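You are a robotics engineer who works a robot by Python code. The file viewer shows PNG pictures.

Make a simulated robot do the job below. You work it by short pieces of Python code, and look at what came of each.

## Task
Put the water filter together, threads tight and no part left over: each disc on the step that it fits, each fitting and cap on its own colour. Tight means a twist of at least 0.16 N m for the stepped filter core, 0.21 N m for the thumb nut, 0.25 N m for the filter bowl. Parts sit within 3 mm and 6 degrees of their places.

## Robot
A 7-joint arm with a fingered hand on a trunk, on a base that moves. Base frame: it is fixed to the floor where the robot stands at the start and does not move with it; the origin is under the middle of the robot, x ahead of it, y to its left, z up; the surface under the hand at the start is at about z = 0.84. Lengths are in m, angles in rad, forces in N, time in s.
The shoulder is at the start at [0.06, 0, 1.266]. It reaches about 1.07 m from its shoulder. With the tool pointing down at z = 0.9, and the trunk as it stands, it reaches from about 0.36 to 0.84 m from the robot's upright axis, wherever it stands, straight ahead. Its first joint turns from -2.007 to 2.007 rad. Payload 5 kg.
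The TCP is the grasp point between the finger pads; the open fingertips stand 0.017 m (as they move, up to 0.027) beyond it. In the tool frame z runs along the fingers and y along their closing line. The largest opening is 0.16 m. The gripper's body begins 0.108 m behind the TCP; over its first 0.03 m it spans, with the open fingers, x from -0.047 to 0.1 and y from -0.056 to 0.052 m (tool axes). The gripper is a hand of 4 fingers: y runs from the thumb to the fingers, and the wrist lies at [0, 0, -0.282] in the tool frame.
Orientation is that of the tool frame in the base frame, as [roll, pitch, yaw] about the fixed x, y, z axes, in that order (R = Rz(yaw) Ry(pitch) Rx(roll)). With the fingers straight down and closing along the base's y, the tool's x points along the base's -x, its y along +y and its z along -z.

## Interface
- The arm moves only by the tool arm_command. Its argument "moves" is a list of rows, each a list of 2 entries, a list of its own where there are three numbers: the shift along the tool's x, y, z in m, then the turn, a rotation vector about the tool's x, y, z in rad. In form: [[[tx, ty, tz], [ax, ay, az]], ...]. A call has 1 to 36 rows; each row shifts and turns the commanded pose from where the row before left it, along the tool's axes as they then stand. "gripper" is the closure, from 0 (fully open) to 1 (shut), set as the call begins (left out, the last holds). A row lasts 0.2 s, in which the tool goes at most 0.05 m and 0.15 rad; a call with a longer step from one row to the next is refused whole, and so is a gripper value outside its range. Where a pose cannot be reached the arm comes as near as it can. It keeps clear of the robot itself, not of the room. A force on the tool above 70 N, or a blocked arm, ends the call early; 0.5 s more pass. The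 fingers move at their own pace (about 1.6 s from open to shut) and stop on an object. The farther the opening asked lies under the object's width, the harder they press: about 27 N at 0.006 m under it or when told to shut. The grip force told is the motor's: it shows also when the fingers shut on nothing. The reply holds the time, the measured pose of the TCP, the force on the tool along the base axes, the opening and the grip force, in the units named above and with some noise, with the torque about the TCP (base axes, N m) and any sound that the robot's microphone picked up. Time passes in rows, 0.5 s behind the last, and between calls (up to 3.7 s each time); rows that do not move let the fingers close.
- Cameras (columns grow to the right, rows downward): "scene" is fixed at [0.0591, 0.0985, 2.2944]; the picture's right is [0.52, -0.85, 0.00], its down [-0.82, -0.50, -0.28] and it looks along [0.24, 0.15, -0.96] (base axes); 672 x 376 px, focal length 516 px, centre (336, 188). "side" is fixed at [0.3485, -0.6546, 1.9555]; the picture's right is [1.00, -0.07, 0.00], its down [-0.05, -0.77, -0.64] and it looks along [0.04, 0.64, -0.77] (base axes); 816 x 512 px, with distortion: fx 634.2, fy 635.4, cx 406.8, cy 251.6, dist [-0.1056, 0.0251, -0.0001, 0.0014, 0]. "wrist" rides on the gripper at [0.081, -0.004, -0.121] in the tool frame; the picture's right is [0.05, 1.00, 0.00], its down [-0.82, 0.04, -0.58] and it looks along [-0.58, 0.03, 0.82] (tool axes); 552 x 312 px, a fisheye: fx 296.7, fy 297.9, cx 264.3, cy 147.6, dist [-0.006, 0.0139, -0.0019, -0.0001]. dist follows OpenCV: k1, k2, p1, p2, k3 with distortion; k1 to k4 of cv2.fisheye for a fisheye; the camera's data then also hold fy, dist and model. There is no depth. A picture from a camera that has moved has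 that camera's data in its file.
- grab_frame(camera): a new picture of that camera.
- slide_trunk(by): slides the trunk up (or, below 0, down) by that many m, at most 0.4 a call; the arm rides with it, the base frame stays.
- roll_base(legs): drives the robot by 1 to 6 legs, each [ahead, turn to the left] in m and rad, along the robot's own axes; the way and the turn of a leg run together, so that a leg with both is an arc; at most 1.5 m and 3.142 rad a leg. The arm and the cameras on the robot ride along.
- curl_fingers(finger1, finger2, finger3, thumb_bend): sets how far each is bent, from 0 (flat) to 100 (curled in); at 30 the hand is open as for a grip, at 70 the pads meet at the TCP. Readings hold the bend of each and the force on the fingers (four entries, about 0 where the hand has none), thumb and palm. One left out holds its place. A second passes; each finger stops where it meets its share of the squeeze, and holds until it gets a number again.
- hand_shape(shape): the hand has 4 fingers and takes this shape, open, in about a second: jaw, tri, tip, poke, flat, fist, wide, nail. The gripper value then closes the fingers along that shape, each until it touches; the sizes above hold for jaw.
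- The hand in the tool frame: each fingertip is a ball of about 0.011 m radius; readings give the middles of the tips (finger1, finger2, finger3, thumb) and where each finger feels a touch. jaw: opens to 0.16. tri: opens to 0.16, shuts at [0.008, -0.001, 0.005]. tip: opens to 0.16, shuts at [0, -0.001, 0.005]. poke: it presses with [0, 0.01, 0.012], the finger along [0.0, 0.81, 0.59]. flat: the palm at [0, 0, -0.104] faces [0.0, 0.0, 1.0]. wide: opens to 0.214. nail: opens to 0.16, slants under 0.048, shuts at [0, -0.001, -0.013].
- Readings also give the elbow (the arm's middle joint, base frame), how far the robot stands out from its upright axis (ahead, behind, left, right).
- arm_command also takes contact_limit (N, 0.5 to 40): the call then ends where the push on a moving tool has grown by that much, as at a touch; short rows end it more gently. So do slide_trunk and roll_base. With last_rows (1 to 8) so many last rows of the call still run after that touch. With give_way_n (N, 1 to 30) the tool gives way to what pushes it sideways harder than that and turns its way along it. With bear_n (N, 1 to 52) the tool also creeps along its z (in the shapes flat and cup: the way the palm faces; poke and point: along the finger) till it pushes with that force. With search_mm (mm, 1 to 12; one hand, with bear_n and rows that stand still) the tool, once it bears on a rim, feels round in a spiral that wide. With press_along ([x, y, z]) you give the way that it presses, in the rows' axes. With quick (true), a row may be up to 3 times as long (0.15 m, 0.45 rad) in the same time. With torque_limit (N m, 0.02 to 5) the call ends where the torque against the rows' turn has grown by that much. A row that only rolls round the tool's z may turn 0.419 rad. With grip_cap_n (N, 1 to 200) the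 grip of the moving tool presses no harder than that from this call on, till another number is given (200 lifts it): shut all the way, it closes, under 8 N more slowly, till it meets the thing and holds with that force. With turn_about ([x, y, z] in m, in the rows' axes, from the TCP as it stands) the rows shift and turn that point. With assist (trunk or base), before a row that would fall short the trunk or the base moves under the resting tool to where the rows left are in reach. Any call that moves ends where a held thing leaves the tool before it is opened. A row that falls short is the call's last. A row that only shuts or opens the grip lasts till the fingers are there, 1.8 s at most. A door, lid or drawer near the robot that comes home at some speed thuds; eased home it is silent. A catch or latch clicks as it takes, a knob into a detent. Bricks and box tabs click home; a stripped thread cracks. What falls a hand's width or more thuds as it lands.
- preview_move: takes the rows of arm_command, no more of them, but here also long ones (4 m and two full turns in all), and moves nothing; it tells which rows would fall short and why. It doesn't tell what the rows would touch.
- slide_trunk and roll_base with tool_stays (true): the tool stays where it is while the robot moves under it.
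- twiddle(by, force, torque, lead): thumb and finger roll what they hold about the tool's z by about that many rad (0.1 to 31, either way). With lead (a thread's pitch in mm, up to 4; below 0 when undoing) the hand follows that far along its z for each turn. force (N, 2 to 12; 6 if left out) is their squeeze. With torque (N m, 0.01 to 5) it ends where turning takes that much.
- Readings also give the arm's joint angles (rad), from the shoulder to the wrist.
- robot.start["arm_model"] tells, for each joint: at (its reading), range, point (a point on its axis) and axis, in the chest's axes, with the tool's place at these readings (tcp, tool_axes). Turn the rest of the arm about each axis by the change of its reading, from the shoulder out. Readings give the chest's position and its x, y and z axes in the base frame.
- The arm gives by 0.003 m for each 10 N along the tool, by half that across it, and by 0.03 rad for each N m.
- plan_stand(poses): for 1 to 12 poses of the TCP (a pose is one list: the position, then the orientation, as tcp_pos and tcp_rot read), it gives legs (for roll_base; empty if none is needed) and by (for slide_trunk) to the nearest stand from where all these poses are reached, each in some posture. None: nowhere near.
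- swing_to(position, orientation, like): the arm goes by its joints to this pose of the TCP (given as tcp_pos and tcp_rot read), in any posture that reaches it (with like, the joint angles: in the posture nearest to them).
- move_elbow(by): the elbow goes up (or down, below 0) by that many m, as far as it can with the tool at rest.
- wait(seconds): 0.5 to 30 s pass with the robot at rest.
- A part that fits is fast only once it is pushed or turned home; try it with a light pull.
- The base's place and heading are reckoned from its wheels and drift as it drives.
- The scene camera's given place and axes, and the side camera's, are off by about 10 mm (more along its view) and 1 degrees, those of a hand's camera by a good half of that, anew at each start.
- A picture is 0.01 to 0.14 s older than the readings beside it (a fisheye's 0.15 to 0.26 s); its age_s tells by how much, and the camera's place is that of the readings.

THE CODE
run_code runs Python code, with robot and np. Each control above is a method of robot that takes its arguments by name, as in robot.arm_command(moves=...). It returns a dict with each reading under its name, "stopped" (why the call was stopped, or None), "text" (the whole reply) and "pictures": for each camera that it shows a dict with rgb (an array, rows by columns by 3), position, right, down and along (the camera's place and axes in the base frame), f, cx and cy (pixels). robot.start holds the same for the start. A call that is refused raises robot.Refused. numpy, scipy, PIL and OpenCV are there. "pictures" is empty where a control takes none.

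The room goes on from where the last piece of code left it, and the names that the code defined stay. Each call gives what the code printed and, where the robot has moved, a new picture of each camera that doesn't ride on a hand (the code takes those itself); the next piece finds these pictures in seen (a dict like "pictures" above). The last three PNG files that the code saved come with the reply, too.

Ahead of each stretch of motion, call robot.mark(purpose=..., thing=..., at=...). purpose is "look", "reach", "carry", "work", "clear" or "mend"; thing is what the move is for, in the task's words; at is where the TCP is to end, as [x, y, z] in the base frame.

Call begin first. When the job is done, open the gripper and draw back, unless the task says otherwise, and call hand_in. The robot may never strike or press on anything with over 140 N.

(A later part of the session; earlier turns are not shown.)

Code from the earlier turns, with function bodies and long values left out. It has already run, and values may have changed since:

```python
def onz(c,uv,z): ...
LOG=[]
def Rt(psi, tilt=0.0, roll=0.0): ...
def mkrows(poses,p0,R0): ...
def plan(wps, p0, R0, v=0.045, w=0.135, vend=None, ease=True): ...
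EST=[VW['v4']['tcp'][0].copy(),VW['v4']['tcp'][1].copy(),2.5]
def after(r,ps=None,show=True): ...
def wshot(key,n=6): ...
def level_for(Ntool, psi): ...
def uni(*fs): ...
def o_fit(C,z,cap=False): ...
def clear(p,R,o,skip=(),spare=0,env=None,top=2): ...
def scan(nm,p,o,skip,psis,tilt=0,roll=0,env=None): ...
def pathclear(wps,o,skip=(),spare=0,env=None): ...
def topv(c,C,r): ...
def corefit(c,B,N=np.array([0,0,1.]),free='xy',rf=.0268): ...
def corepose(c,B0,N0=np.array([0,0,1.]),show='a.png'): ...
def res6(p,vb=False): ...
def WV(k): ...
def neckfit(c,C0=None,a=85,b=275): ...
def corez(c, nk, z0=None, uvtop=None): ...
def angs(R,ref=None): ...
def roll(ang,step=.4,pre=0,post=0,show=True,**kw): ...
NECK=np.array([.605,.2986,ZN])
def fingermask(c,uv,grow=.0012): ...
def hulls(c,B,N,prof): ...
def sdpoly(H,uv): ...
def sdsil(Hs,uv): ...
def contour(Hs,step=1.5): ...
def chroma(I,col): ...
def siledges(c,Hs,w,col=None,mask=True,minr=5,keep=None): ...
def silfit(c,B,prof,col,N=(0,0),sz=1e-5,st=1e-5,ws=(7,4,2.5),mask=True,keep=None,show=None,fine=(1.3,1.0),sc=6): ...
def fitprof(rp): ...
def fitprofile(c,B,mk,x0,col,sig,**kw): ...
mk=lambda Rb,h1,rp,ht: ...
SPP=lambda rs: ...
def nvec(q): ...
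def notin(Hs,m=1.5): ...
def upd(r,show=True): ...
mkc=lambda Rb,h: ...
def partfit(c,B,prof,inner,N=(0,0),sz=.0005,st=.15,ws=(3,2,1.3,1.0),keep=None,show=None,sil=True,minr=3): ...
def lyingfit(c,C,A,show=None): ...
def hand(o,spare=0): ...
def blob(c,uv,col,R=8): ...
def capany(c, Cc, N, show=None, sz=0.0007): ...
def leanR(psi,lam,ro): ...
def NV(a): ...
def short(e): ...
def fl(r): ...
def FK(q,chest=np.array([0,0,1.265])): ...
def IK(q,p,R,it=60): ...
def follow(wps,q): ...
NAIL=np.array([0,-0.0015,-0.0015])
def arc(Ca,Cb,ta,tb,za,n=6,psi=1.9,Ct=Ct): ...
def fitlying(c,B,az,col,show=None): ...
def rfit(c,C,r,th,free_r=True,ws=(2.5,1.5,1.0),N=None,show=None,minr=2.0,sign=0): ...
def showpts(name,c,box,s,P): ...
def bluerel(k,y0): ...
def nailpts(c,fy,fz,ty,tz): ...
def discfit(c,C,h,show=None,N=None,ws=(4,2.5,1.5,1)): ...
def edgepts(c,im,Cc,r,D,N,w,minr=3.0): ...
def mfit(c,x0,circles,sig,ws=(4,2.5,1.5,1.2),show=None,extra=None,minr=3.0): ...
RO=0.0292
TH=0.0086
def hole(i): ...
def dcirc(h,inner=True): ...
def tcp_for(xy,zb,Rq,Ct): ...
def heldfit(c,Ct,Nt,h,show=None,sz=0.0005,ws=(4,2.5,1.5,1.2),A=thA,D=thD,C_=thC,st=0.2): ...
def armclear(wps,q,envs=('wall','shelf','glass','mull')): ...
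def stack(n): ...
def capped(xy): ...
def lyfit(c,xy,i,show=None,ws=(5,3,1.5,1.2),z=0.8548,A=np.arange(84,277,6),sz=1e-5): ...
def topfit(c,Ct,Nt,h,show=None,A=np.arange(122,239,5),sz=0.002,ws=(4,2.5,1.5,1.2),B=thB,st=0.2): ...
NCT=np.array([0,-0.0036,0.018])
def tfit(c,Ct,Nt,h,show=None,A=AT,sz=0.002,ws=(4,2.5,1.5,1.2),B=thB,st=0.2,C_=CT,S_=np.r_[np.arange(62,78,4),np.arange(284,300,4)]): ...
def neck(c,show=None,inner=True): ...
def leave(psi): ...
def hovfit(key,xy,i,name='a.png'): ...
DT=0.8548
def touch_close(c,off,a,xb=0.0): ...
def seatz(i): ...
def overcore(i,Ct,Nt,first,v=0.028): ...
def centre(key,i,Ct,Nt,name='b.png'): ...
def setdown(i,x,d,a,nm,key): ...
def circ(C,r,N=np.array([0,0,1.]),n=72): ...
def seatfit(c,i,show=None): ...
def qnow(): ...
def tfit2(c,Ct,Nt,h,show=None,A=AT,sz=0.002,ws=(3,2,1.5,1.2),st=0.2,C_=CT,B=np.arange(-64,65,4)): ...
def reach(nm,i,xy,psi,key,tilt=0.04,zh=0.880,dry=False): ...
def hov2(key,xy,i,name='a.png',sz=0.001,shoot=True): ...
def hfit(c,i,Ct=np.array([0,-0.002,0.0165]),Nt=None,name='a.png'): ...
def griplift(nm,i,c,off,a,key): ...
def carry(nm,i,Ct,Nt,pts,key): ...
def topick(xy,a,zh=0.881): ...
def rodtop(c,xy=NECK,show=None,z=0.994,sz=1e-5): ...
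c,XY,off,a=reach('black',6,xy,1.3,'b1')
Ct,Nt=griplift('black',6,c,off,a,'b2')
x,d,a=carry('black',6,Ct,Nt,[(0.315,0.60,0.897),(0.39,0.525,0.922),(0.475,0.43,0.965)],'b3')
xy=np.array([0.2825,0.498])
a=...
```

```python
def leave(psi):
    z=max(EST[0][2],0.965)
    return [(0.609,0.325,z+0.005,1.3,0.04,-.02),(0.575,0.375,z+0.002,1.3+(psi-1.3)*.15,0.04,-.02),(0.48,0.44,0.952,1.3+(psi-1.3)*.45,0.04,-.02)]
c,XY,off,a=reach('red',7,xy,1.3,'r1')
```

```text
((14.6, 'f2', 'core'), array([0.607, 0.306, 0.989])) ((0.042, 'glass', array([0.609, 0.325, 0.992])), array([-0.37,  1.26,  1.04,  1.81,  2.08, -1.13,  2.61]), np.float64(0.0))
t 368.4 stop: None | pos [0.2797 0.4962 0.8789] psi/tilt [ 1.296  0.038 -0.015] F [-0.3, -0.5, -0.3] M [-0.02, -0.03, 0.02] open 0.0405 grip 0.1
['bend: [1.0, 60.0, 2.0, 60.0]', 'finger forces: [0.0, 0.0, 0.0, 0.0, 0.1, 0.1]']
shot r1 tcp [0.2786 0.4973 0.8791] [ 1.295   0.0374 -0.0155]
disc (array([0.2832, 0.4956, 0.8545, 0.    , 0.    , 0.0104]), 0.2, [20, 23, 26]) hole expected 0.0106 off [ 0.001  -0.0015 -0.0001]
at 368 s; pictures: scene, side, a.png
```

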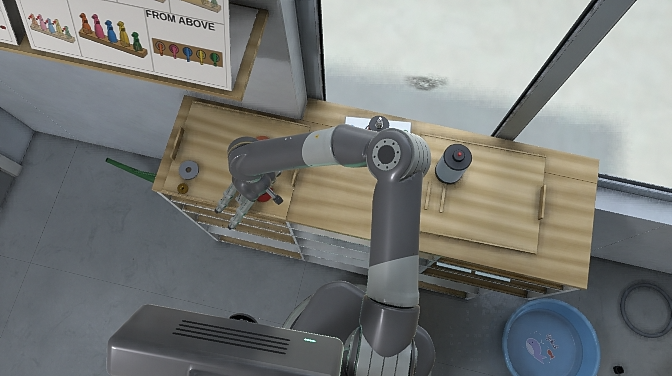

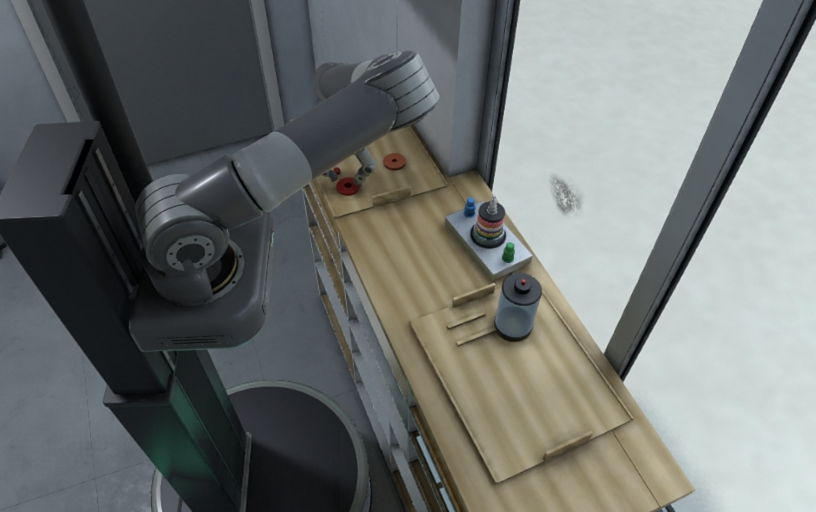

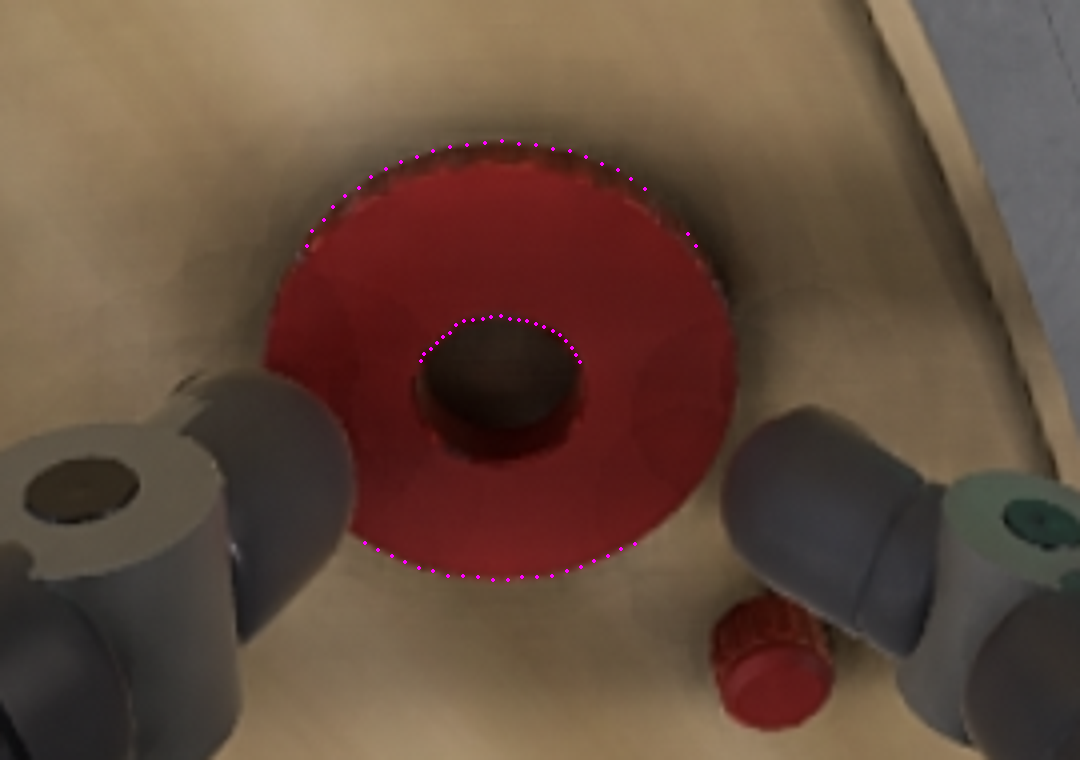

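```python
Ct,Nt=griplift('red',7,c,off,a,'r2')
```

```text
t 369.9 stop: stopped in row 5: the force on the tool changed by as much as was asked; the commanded pose now lies on the row's line, as far along as the tool got | pos [0.282  0.4968 0.8715] psi/tilt [ 1.304  0.043 -0.022] F [-0.4, 0.8, 0.8] M [-0.02, -0.02, 0.0] open 0.0396 grip 0.1
['bend: [1.0, 60.0, 2.0, 60.0]', 'finger forces: [0.0, 0.1, 0.0, 0.1, 1.2, 0.0]', 'touch: [-, -, -, [-0.0001, -0.0324, 0.0159]]']
t 371.6 stop: None | pos [0.282  0.4971 0.8714] psi/tilt [ 1.304  0.043 -0.022] F [-0.5, -0.9, 3.4] M [0.03, -0.01, 0.02] open 0.031 grip 6.9
['mean force: [0.28, 0.0, 3.18]', 'bend: [17.0, 61.0, 16.0, 63.0]', 'finger forces: [0.0, 6.4, 0.0, 0.0, 8.2, 0.0]', 'touch: [-, [0.0049, 0.0282, 0.0193], -, [0.0006, -0.0289, 0.0181]]']
t 372.9 stop: None | pos [0.2812 0.4961 0.8828] psi/tilt [ 1.304  0.043 -0.024] F [-0.7, 0.7, -0.1] M [0.05, -0.01, 0.02] open 0.0309 grip 6.6
['bend: [27.0, 61.0, 27.0, 63.0]', 'finger forces: [0.0, 6.2, 0.1, 0.0, 7.5, 0.0]', 'touch: [-, [0.0041, 0.0284, 0.0191], -, [0.0, -0.0301, 0.0172]]']
shot r2 tcp [0.2815 0.4969 0.8828] [ 1.3031  0.0426 -0.0239]
held [0.2825 0.4956 0.8661 0.004  0.0198] [ 0.0017 -0.0017  0.0166] [-0.0626  0.0252 -0.9977] 0.22 [21, 20, 23]
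at 373 s; pictures: scene, side, a.png
```

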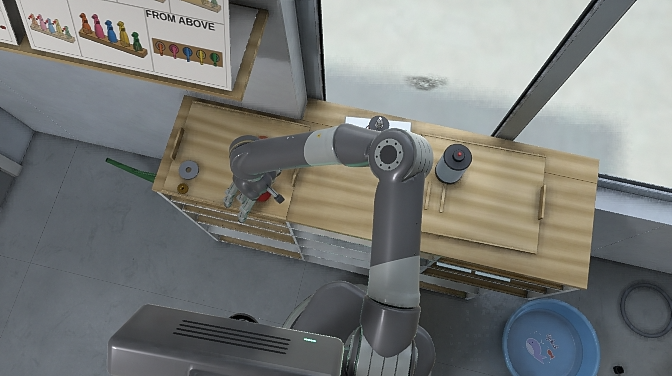

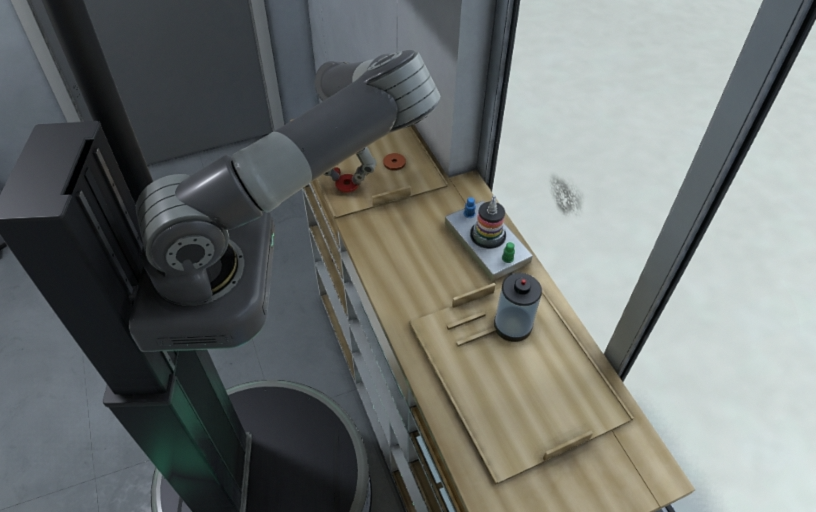

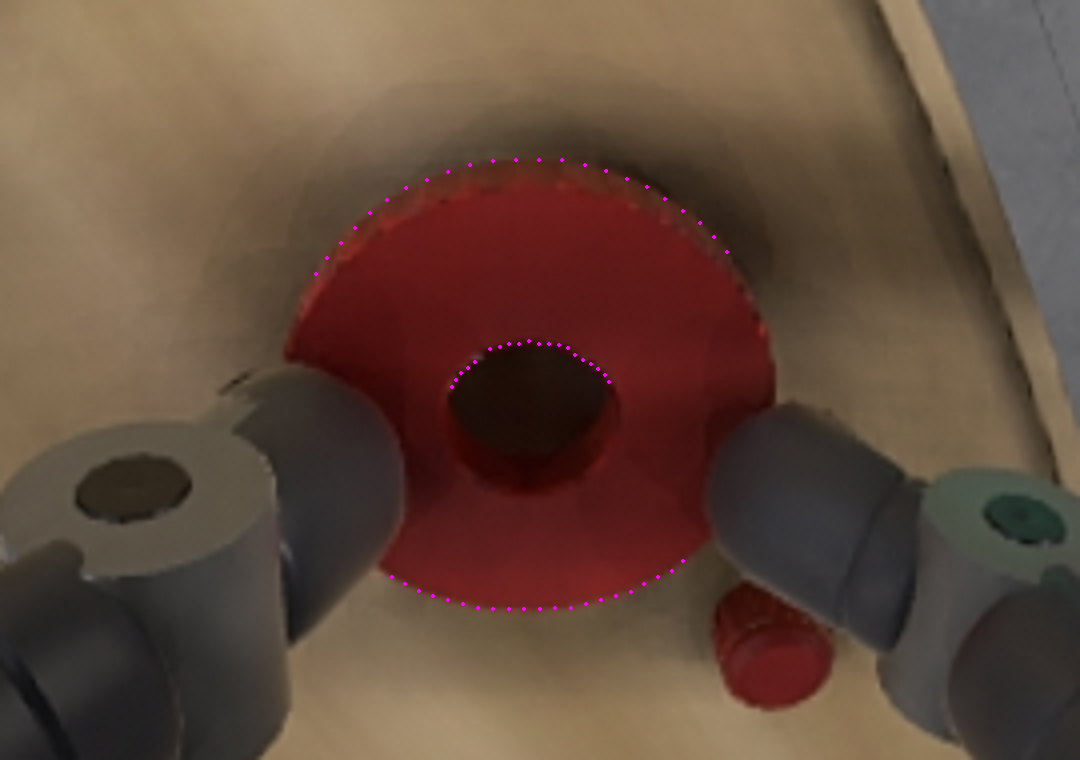

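```python
def overcore(i,Ct,Nt,first,v=0.028,zb=0.981):
    lv=level_for(Nt,1.3);a=(1.3,float(lv[0]),float(lv[1]));Rq=Rt(*a)
    Q=tcp_for(NECK,1.004,Rq,Ct)+np.array([-0.0006,0.0006,0])
    wps=list(first)+[(0.53,0.37,1.012)+a,(Q[0]-0.034,Q[1]+0.034,Q[2]+0.002)+a,(Q[0]-0.004,Q[1]+0.004,Q[2]+0.001)+a]
    pc=pathclear(wps,0.031,('floor',),spare=1);print(pc)
    p0,R0=EST[:2];ps=plan(wps,p0,R0,v,.135)
    tail=[np.r_[Q[:2],Q[2]-dz] for dz in ((0.003,0.007,0.014,1.004-zb) if i<9 else (0.003,0.005))]
    ps=ps+[(t,Rq) for t in tail];rows=mkrows(ps,p0,R0)+[[[0,0,0],[0,0,0]]]
    r=after(robot.arm_command(moves=rows),ps[-1],True);fl(r);return r,a
```

```text
at 373 s; pictures: none, as the robot has not moved
```

```python
def centre(key,i,Ct,Nt,name='b.png'):
    c=wshot(key,3);sh=[]
    x,Ct2,Nt2,e,n=tfit(c,Ct,Nt,hole(i),sh,sz=0.0003,A=np.arange(140,221,4),ws=(2.5,1.5,1.2),st=0.03)
    xn=neck(c,sh,inner=False);rt=rodtop(c,xn[0][:2],sh)
    xb=mfit(c,np.r_[xn[0][:2],seatz(i-1),0,0],lambda x:[(0,RO,np.arange(-52,53,4))],[.01,.01,1e-5,1e-4,1e-4],ws=(2,1.5,1.2),show=sh)
    print('held',x,Ct2,Nt2,e,n);print('neck',xn[0][:2]-x[:2],xn[1:],'rod',rt[0][:2]-x[:2],rt[0][5],rt[1:],'below',xb[0][:2]-x[:2],xb[1:])
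    showpts(name,c,(170,0,360,190),5,np.vstack(sh));return c,x,xn[0][:2]-x[:2]
x,d,a=carry('red',7,Ct,Nt,[(0.288,0.494,0.90),(0.35,0.468,0.93),(0.45,0.415,0.975)],'r3')
```

```text
((33.9, 'f2', 'rcap'), array([0.283, 0.496, 0.89 ]))
((21.2, 'th', 'core'), array([0.588, 0.316, 1.031]))
t 377.7 stop: None | pos [0.6044 0.2998 1.0052] psi/tilt [ 1.3    0.06  -0.028] F [0.2, 0.3, -0.1] M [0.01, -0.02, -0.01] open 0.0309 grip 6.9
['bend: [27.0, 61.0, 27.0, 63.0]', 'finger forces: [0.0, 6.3, 0.0, 0.1, 6.9, 0.1]', 'touch: [-, [0.004, 0.0283, 0.0186], -, [0.0006, -0.0306, 0.0186]]']
shot r3 tcp [0.6038 0.3004 1.0054] [ 1.2984  0.059  -0.0277]
held [0.6049 0.2991 0.9893 0.0096 0.0037] [ 0.0019 -0.0019  0.016 ] [-0.0651  0.0193 -0.9977] 0.17 [21, 20, 23]
neck [-0.0004 -0.0005] (0.16, [25]) rod [0.0002 0.0001] 0.003057489240521602 (0.16, [24]) below [ 0.0002 -0.0008] (0.29, [26])
at 378 s; pictures: scene, side, b.png
```

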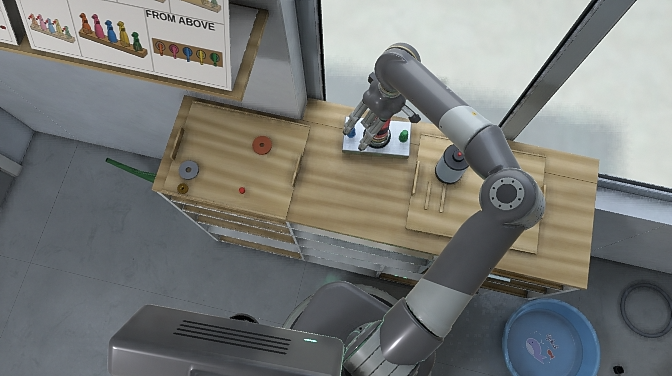

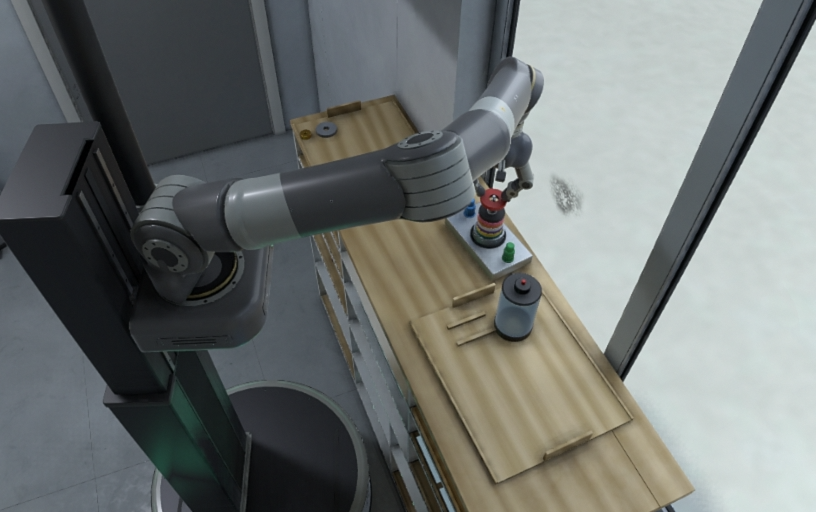

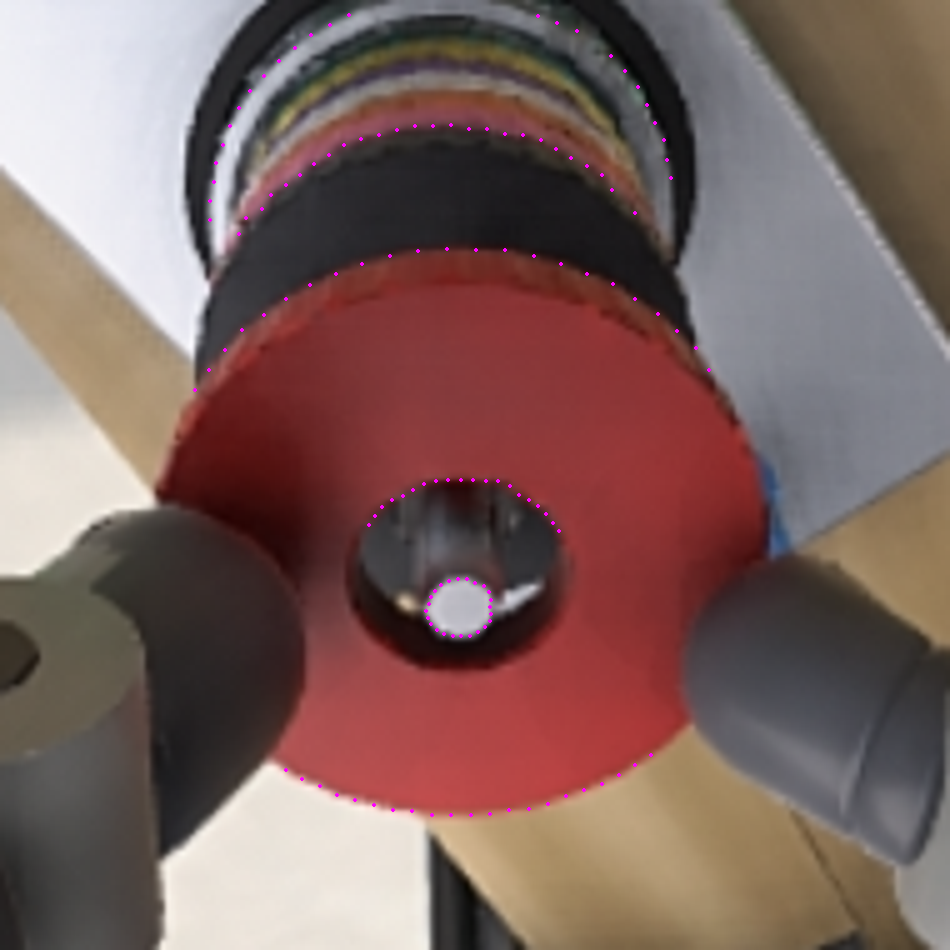

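```python
r=setdown(7,x,np.array([0.0,-0.0004]),a,'red','r4');print(LOG[-1]['elbow'],LOG[-1]['joint angles'])
# gray disc and nut from the wrist pictures taken on the way
for k in ('w1','w3'):
    c_=WV(k);sh=[];print(k,mfit(c_,[0.2236,0.7213,DT,0,0,0.0091],lambda x:[(0,x[5],np.arange(-70,71,8)),(0,RO+.0002,np.arange(130,231,5))],[.01,.01,1e-5,1e-4,1e-4,.002],ws=(7,4,2,1.2),show=sh))
showpts('b.png',c_,(280,0,480,140),5,np.vstack(sh))
xy=np.array([0.2245,0.7213])
for psi in (0.7,0.8,0.9,1.0,1.1,1.2,1.3,1.4,1.5):
    a=(psi,0.04,-0.02);P=np.r_[xy,DT-0.002]-Rt(*a)@NCT
    print(psi,clear(P,Rt(*a),0.040,('floor','gray'),0),clear(P,Rt(*a),0.031,('floor','gray'),1))
```

```text
t 378.9 stop: None | pos [0.6048 0.2998 0.9767] psi/tilt [ 1.309  0.065 -0.023] F [0.2, -0.2, 0.4] M [-0.03, -0.03, 0.02] open 0.0309 grip 7.0
['bend: [27.0, 61.0, 27.0, 63.0]', 'finger forces: [0.0, 6.2, 0.0, 0.0, 6.8, 0.1]', 'touch: [-, [0.004, 0.0283, 0.0189], -, [-0.0004, -0.0305, 0.0181]]']
t 380.9 stop: None | pos [0.6036 0.3001 0.9958] psi/tilt [ 1.299  0.06  -0.029] F [0.3, 0.6, 0.5] M [0.03, 0.0, 0.04] open 0.0402 grip 0.0
shot r4 tcp [0.604  0.2998 0.9956] [ 1.2976  0.0595 -0.0283]
('dz 0.0012 tilt [0.022 0.013]', (0.13, [22, 23]), array([0.6052, 0.2993]))
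[0.4271, -0.0531, 1.3848] [0.244, 1.216, 1.225, 1.536, 2.403, -1.428, 1.838]
w1 (array([0.223 , 0.7217, 0.8548, 0.    , 0.    , 0.009 ]), 0.14, [18, 21])
w3 (array([ 0.223 ,  0.7197,  0.8548, -0.    , -0.    ,  0.0087]), 0.14, [18, 21])
0.7 [(28.2, 'f2', 'LH2'), (29.5, 'f2', 'nut')] [(28.1, 'f2', 'LH2'), (28.6, 'f2', 'nut')]
0.8 [(26.2, 'f2', 'nut'), (31.9, 'f2', 'LH2')] [(25.7, 'f2', 'nut'), (32.1, 'f2', 'LH2')]
0.9 [(22.9, 'f2', 'nut'), (35.3, 'f2', 'LH2')] [(22.8, 'f2', 'nut'), (35.3, 'f2', 'LH2')]
1.0 [(19.5, 'f2', 'nut'), (38.6, 'f2', 'LH2')] [(19.9, 'f2', 'nut'), (36.7, 'f1', 'nut')]
1.1 [(16.2, 'f2', 'nut'), (41.9, 'f2', 'LH2')] [(17.0, 'f2', 'nut'), (31.4, 'f1', 'nut')]
1.2 [(12.9, 'f2', 'nut'), (45.2, 'f2', 'LH2')] [(14.1, 'f2', 'nut'), (26.6, 'f1', 'nut')]
1.3 [(9.8, 'f2', 'nut'), (48.4, 'f2', 'LH2')] [(11.2, 'f2', 'nut'), (22.4, 'f1', 'nut')]
1.4 [(6.8, 'f2', 'nut'), (50.0, 'f1', 'nut')] [(8.5, 'f2', 'nut'), (19.1, 'f1', 'nut')]
1.5 [(4.0, 'f2', 'nut'), (47.9, 'f1', 'nut')] [(6.1, 'f2', 'nut'), (16.9, 'f1', 'nut')]
at 381 s; pictures: scene, side, a.png, b.png
```

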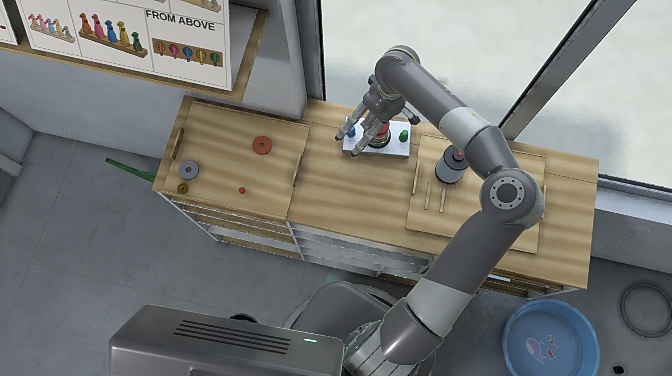

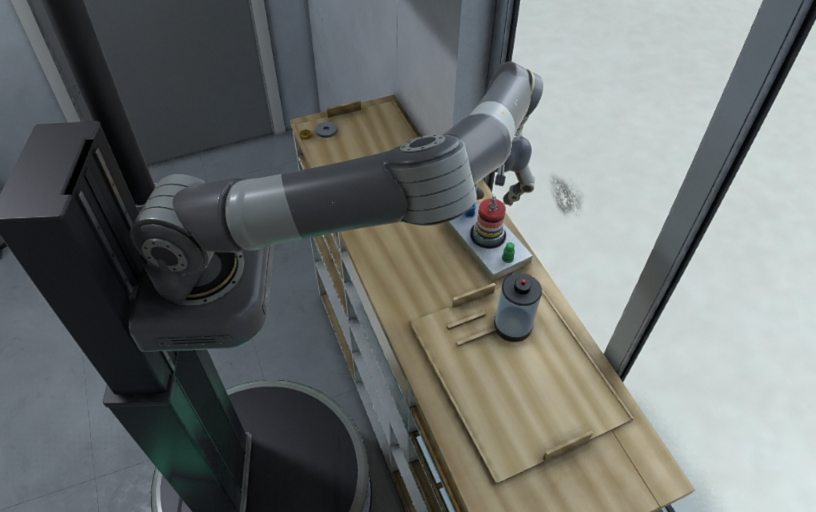

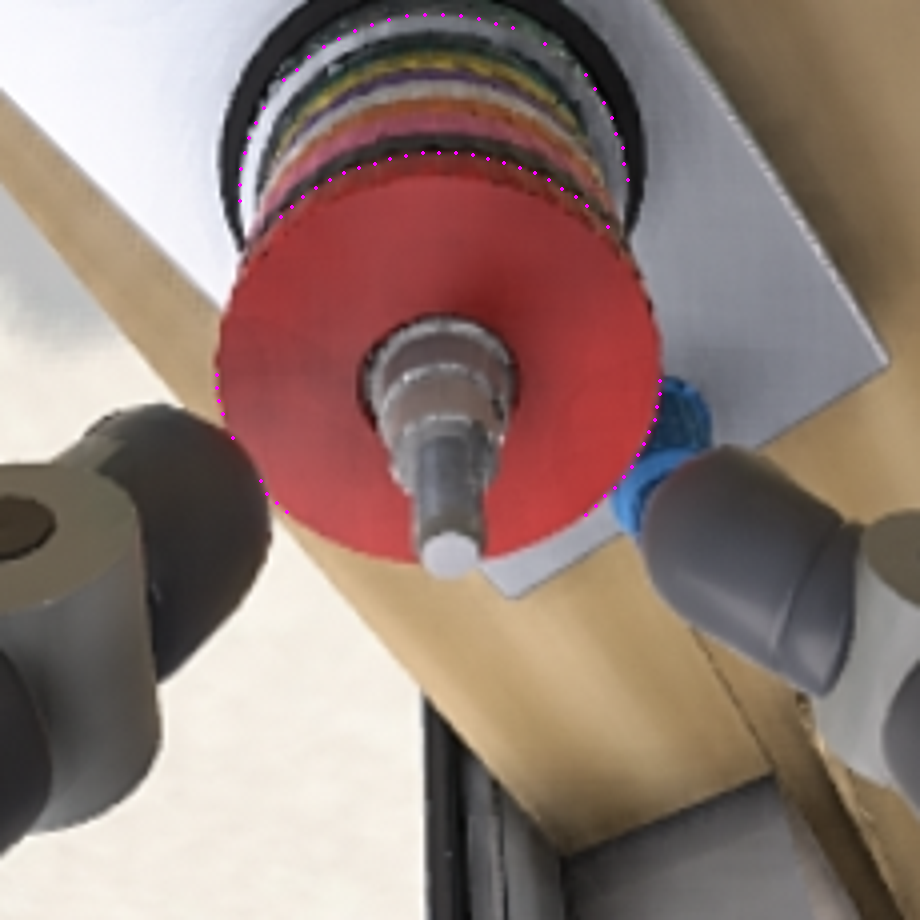

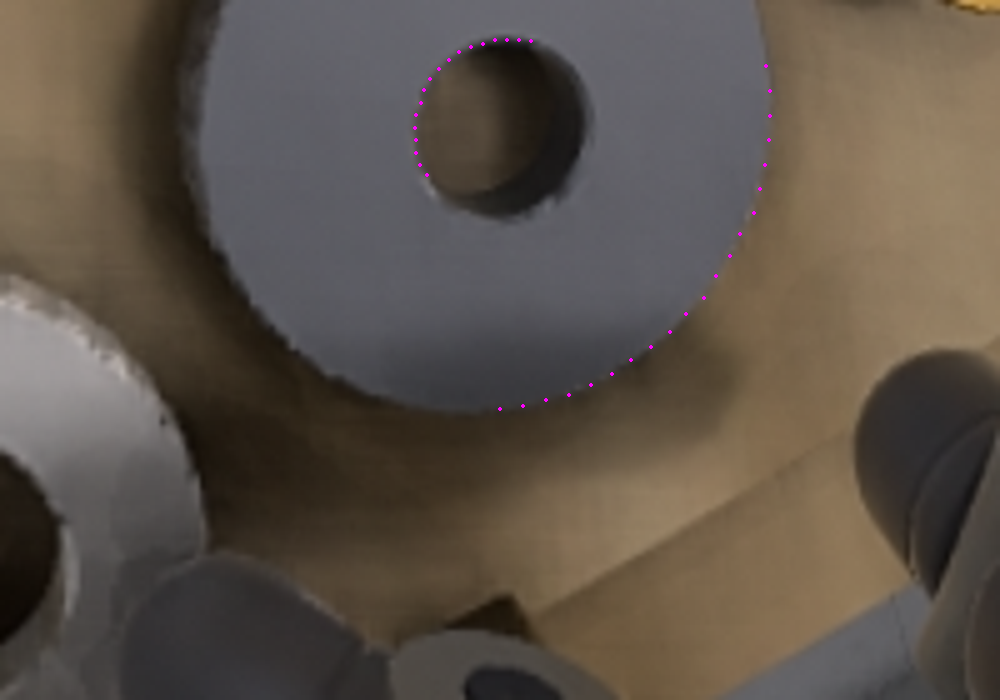

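```python
xy=np.array([0.2245,0.721])
c,XY,off,a=reach('gray',8,xy,1.2,'g1')
```

```text
((15.6, 'f2', 'nut'), array([0.221, 0.722, 0.88 ])) ((0.038, 'shelf', array([0.294, 0.642, 0.922])), array([-0.95,  1.48,  1.05,  0.91,  2.38, -1.39,  2.53]), np.float64(0.0))
t 384.3 stop: None | pos [0.2224 0.7225 0.8819] psi/tilt [ 1.202  0.041 -0.019] F [-1.3, 0.0, 0.3] M [0.03, -0.01, 0.0] open 0.0403 grip 0.1
['bend: [1.0, 60.0, 1.0, 60.0]', 'finger forces: [0.0, 0.1, 0.0, 0.1, 0.0, 0.0]']
shot g1 tcp [0.222  0.7224 0.8812] [ 1.2012  0.0419 -0.0187]
disc (array([0.2253, 0.7196, 0.8541, 0.    , 0.    , 0.0089]), 0.17, [20, 23, 21]) hole expected 0.0091 off [ 0.0022 -0.0008 -0.0001]
at 384 s; pictures: scene, side, a.png
```

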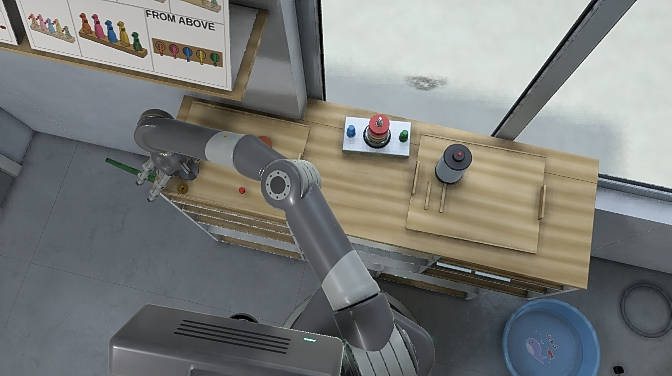

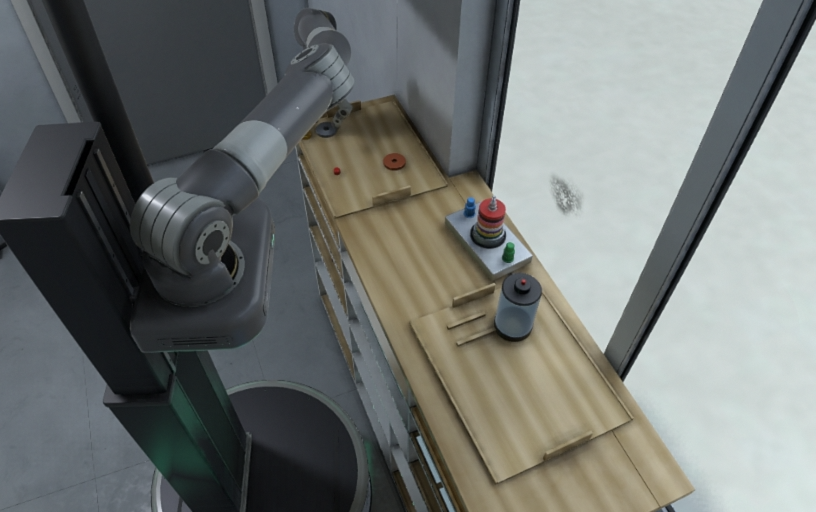

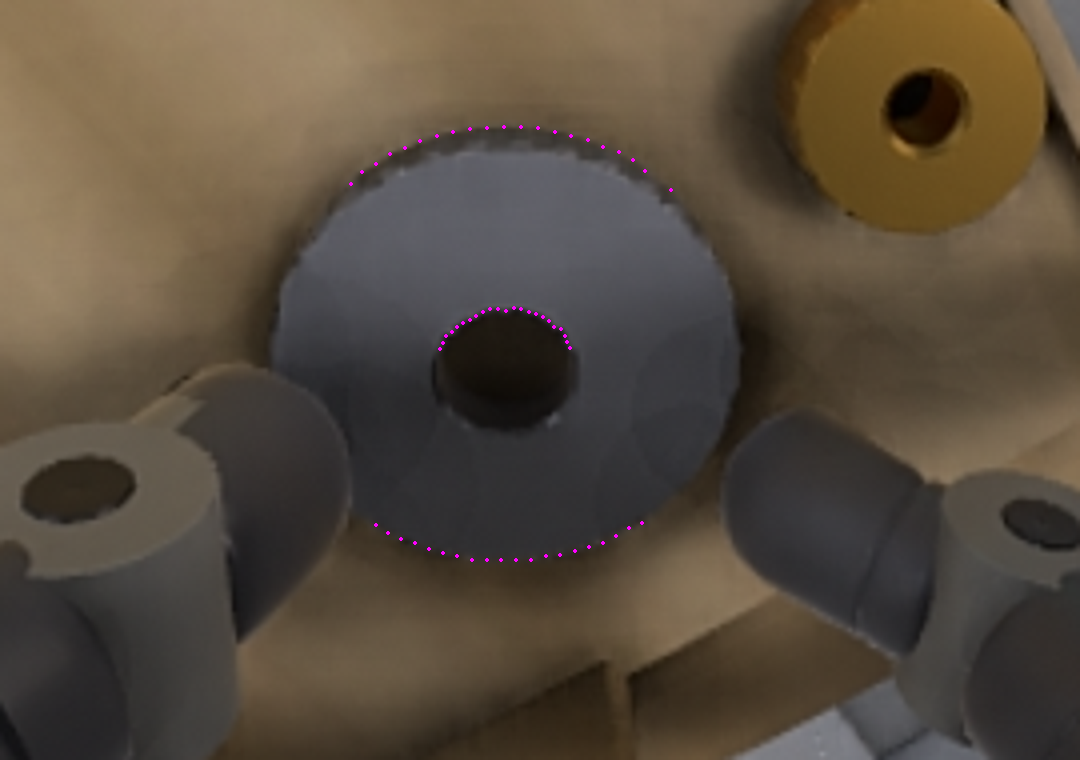

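```python
Ct,Nt=griplift('gray',8,c,off,a,'g2')
```

```text
t 386.1 stop: stopped in row 6: the force on the tool changed by as much as was asked; the commanded pose now lies on the row's line, as far along as the tool got | pos [0.224  0.7224 0.8704] psi/tilt [ 1.201  0.045 -0.019] F [0.7, -0.2, 3.5] M [-0.02, -0.04, -0.04] open 0.0408 grip 0.2
['bend: [1.0, 60.0, 1.0, 60.0]', 'finger forces: [0.1, 0.1, 0.0, 0.0, 1.7, 0.0]', 'touch: [-, -, -, [0.0002, -0.0296, 0.0144]]']
t 387.7 stop: None | pos [0.2223 0.7216 0.8708] psi/tilt [ 1.192  0.039 -0.023] F [0.7, 0.7, 3.9] M [-0.01, -0.04, 0.02] open 0.0323 grip 7.1
['mean force: [0.3, -0.1, 4.53]', 'bend: [11.0, 60.0, 11.0, 63.0]', 'finger forces: [0.0, 6.5, 0.0, 0.0, 8.7, 0.0]', 'touch: [-, [0.0048, 0.0289, 0.0182], -, [-0.0025, -0.0268, 0.017]]']
t 389.4 stop: None | pos [0.2223 0.721  0.8818] psi/tilt [ 1.19   0.039 -0.025] F [-0.6, 0.0, 0.2] M [0.0, 0.0, -0.01] open 0.0322 grip 6.5
['bend: [26.0, 60.0, 27.0, 63.0]', 'finger forces: [0.0, 6.4, 0.1, 0.0, 7.2, 0.0]', 'touch: [-, [0.0047, 0.0279, 0.0176], -, [-0.0016, -0.0279, 0.0188]]']
shot g2 tcp [0.2224 0.7213 0.8817] [ 1.1902  0.039  -0.0242]
held [ 0.2226  0.721   0.8655  0.0151 -0.0009] [ 0.0008 -0.0007  0.0161] [-0.0437  0.0098 -0.999 ] 0.2 [21, 20, 20]
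at 389 s; pictures: scene, side, a.png
```

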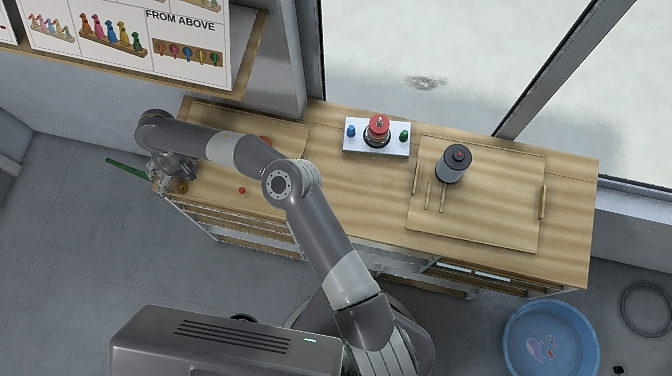

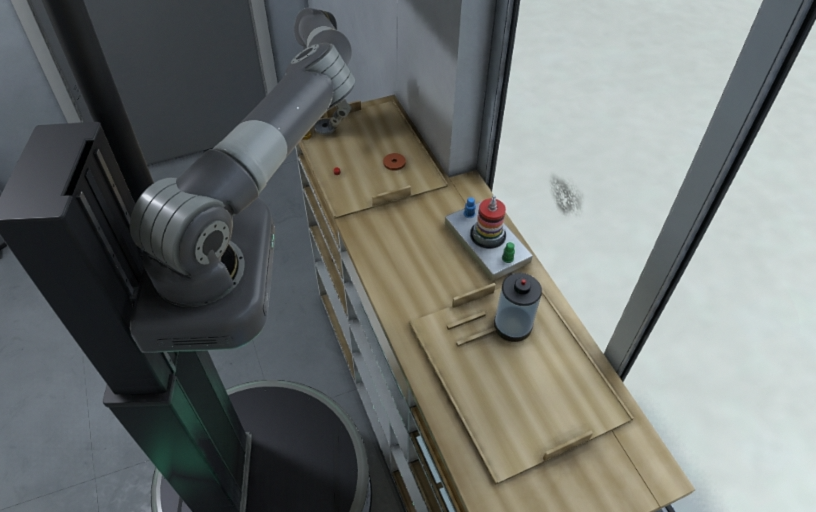

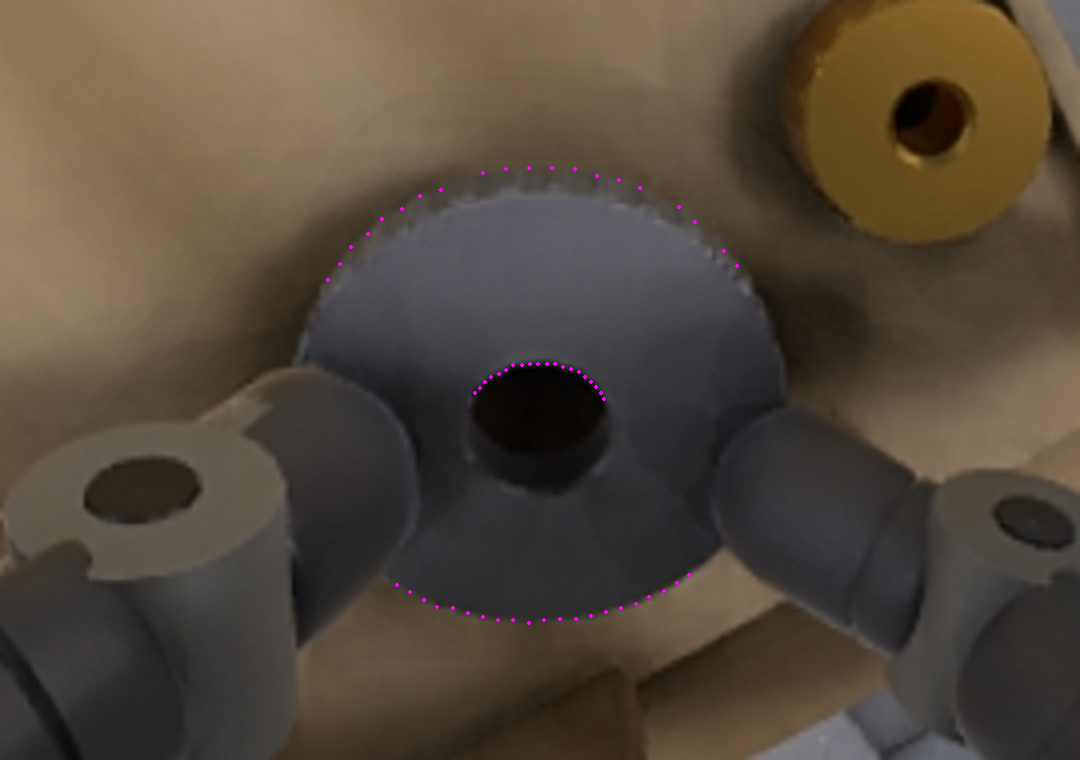

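```python
overcore.__defaults__=(0.028,0.984)
x,d,a=carry('gray',8,Ct,Nt,[(0.233,0.712,0.895),(0.31,0.62,0.908),(0.40,0.515,0.928),(0.475,0.43,0.968)],'g3')
```

```text
((21.8, 'f2', 'nut'), array([0.226, 0.718, 0.887]))
((21.0, 'th', 'core'), array([0.588, 0.315, 1.03 ]))
t 391.4 stop: stopped in row 8: the held thing left the tool; the commanded pose is now the measured one | pos [0.3263 0.6017 0.9099] psi/tilt [ 1.24   0.043 -0.018] F [-1.0, 1.7, -0.2] M [-0.06, -0.05, -0.03] open 0.015 grip 0.0
['bend: [3.0, 66.0, 2.0, 67.0]', 'finger forces: [0.0, 0.1, 0.0, 0.1, 0.1, 0.1]']
shot g3 tcp [0.327  0.6024 0.91  ] [ 1.2385  0.0438 -0.0184]
held [ 0.3269  0.6019  0.894  -0.0919 -0.0034] [ 0.0012 -0.0003  0.0159] [-0.0106  0.1038 -0.9945] 0.23 [3, 8, 6]
neck [ 0.2781 -0.3033] (nan, [0]) rod [ 0.2781 -0.3033] 0.003 (nan, [0]) below [ 0.2781 -0.3033] (nan, [0])
at 392 s; pictures: scene, side, b.png
```

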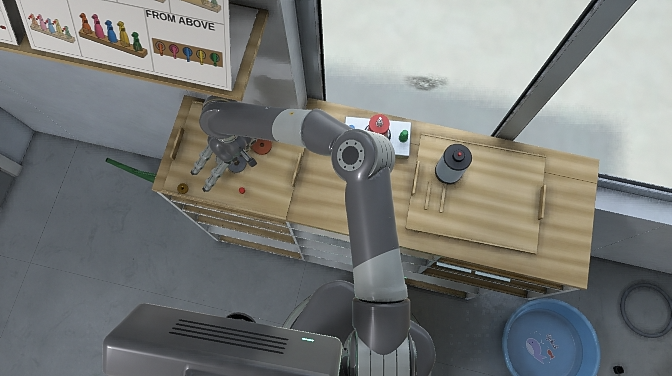

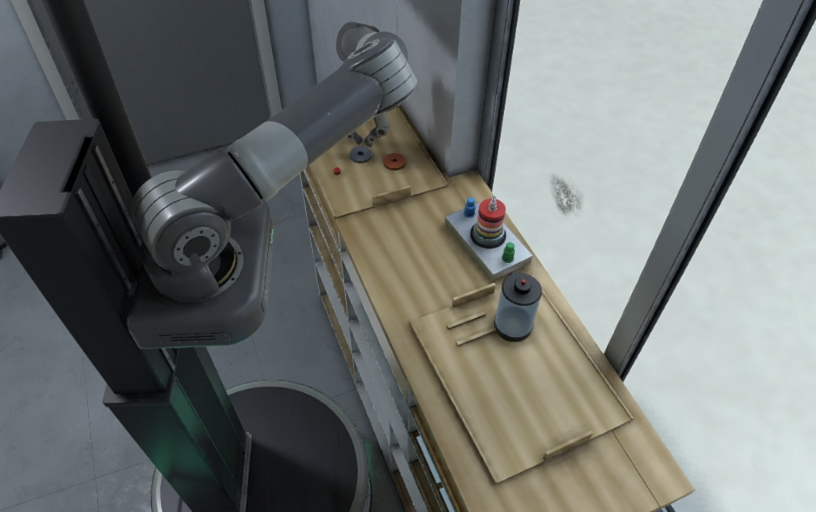

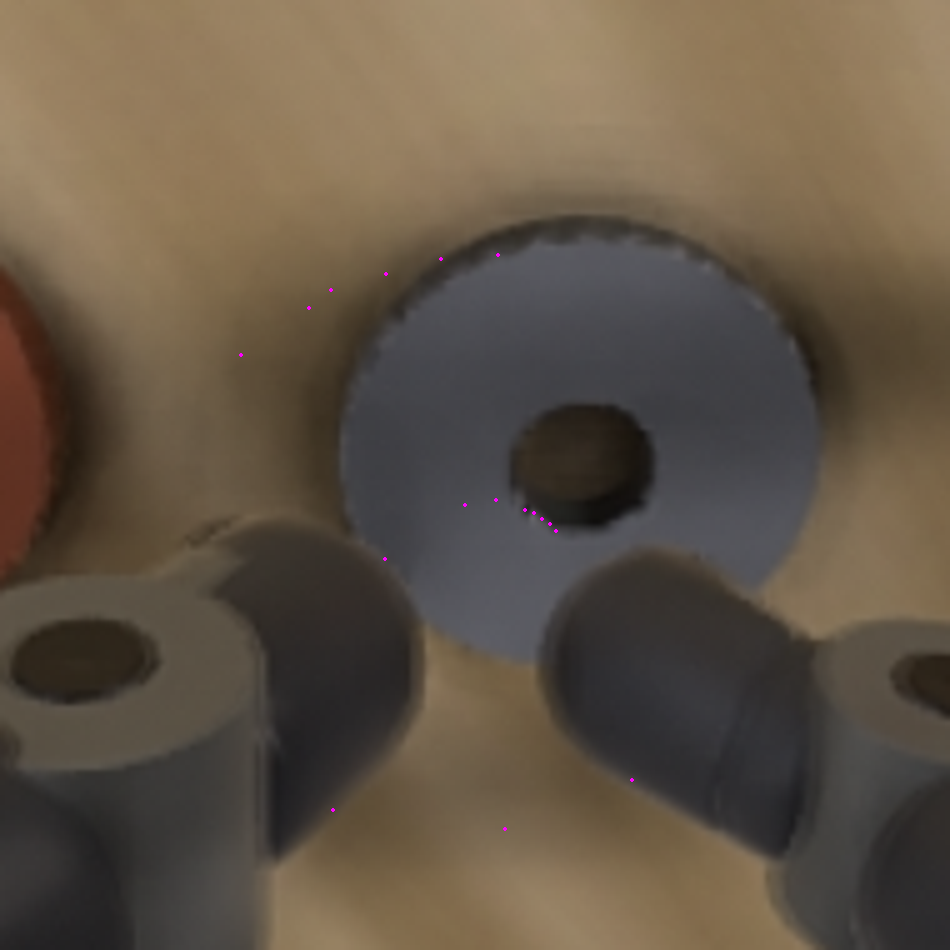

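```python
print(LOG[-1]['text'])
c=WV('g3');xy0=onz(c,np.array([[170+582/5,462/5]]),DT)[0][:2];print(xy0)
sh=[];x=mfit(c,[xy0[0],xy0[1],DT,0,0],lambda x:[(0,RO,np.r_[np.arange(70,115,4),np.arange(250,290,4)]),(0,hole(8),np.arange(-66,67,6)),(-TH,RO,np.arange(-56,57,4))],[.01,.01,.001,1e-4,1e-4],show=sh,ws=(4,2,1.5,1.2));print(x)
showpts('a.png',c,(100,0,400,200),4,np.vstack(sh))
xy=x[0][:2].copy()
for psi in (1.0,1.1,1.2,1.3,1.4,1.5):
    a=(psi,0.04,-0.02);P=np.r_[xy,DT-0.002]-Rt(*a)@NCT
    print(psi,clear(P,Rt(*a),0.040,('floor','gray'),0),clear(P,Rt(*a),0.031,('floor','gray'),1))
```

```text
clock: 391.4
tcp_pos: [0.3263, 0.6017, 0.9099]
tcp_rot: [3.124, 0.043, -1.902]
contact_force: [-1.0, 1.7, -0.2]
moment: [-0.06, -0.05, -0.03]
opening: 0.015
grasp_force: 0.0
shape: tip
bend: [3.0, 66.0, 2.0, 67.0]
finger forces: [0.0, 0.1, 0.0, 0.1, 0.1, 0.1]
fingertips: [[0.0302, 0.1228, -0.0137], [0.0003, 0.0175, 0.0061], [-0.0312, 0.1229, -0.0138], [-0.0001, -0.0193, 0.0036]]
joint angles: [-0.552, 1.302, 1.031, 1.391, 2.313, -1.255, 2.456]
elbow: [0.3638, 0.2262, 1.3498]
joints allow a turn about the tool's z of: [0.873, -5.76]
trunk travel left (down, up): [-0.868, 0.122]
robot x, y, heading: [-0.0013, 0.0051, 0.001]
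stands out: [0.447, 0.302, 0.685, 0.345]
chest position: [-0.0015, 0.0006, 1.2682]
chest axes: [[1.0, 0.0004, 0.0007], [-0.0004, 1.0, -0.002], [-0.0007, 0.002, 1.0]]
stopped in row 8: the held thing left the tool; the commanded pose is now the measured one
Traceback (most recent call last):
  File "code215", line 2, in <module>
    c=WV('g3');xy0=onz(c,np.array([[170+582/5,462/5]]),DT)[0][:2];print(xy0)
                   ~~~~~~~~~~~~~~~~~~~~~~~~~~~~~~~~~~~~~~~~~~^^^^
IndexError: invalid index to scalar variable.
at 392 s; pictures: none, as the robot has not moved
```

```python
xy0=np.ravel(onz(c,np.array([170+582/5,462/5]),DT))[:2];print(xy0)
sh=[];x=mfit(c,[xy0[0],xy0[1],DT,0,0],lambda x:[(0,RO,np.r_[np.arange(70,115,4),np.arange(250,290,4)]),(0,hole(8),np.arange(-66,67,6)),(-TH,RO,np.arange(-56,57,4))],[.01,.01,.001,1e-4,1e-4],show=sh,ws=(3,2,1.5,1.2));print(x)
showpts('a.png',c,(100,0,400,200),4,np.vstack(sh))
xy=x[0][:2].copy()
for psi in (1.0,1.1,1.2,1.3,1.4,1.5):
    a=(psi,0.04,-0.02);P=np.r_[xy,DT-0.002]-Rt(*a)@NCT
    print(psi,clear(P,Rt(*a),0.040,('floor','gray'),0),clear(P,Rt(*a),0.031,('floor','gray'),1))
print(NAIL)
```

```text
[0.3154 0.6131]
(array([0.3157, 0.6144, 0.8538, 0.    , 0.    ]), 0.18, [19, 23, 25])
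1.0 [(19.4, 'th', 'brown'), (30.4, 'f1', 'nut')] [(23.2, 'th', 'brown'), (49.5, 'f1', 'nut')]
1.1 [(18.7, 'th', 'brown'), (29.4, 'f3', 'nut')] [(22.6, 'th', 'brown'), (48.2, 'f3', 'nut')]
1.2 [(18.4, 'th', 'brown'), (25.2, 'f3', 'nut')] [(22.3, 'th', 'brown'), (43.9, 'f3', 'nut')]
1.3 [(18.5, 'th', 'brown'), (24.7, 'f3', 'nut')] [(22.4, 'th', 'brown'), (41.9, 'f3', 'nut')]
1.4 [(19.1, 'th', 'brown'), (27.8, 'f3', 'nut')] [(22.8, 'th', 'brown'), (42.4, 'f3', 'nut')]
1.5 [(20.1, 'th', 'brown'), (34.3, 'f3', 'nut')] [(23.7, 'th', 'brown'), (37.6, 'f1', 'rcap')]
[ 0.     -0.0015 -0.0015]
at 392 s; pictures: a.png
```

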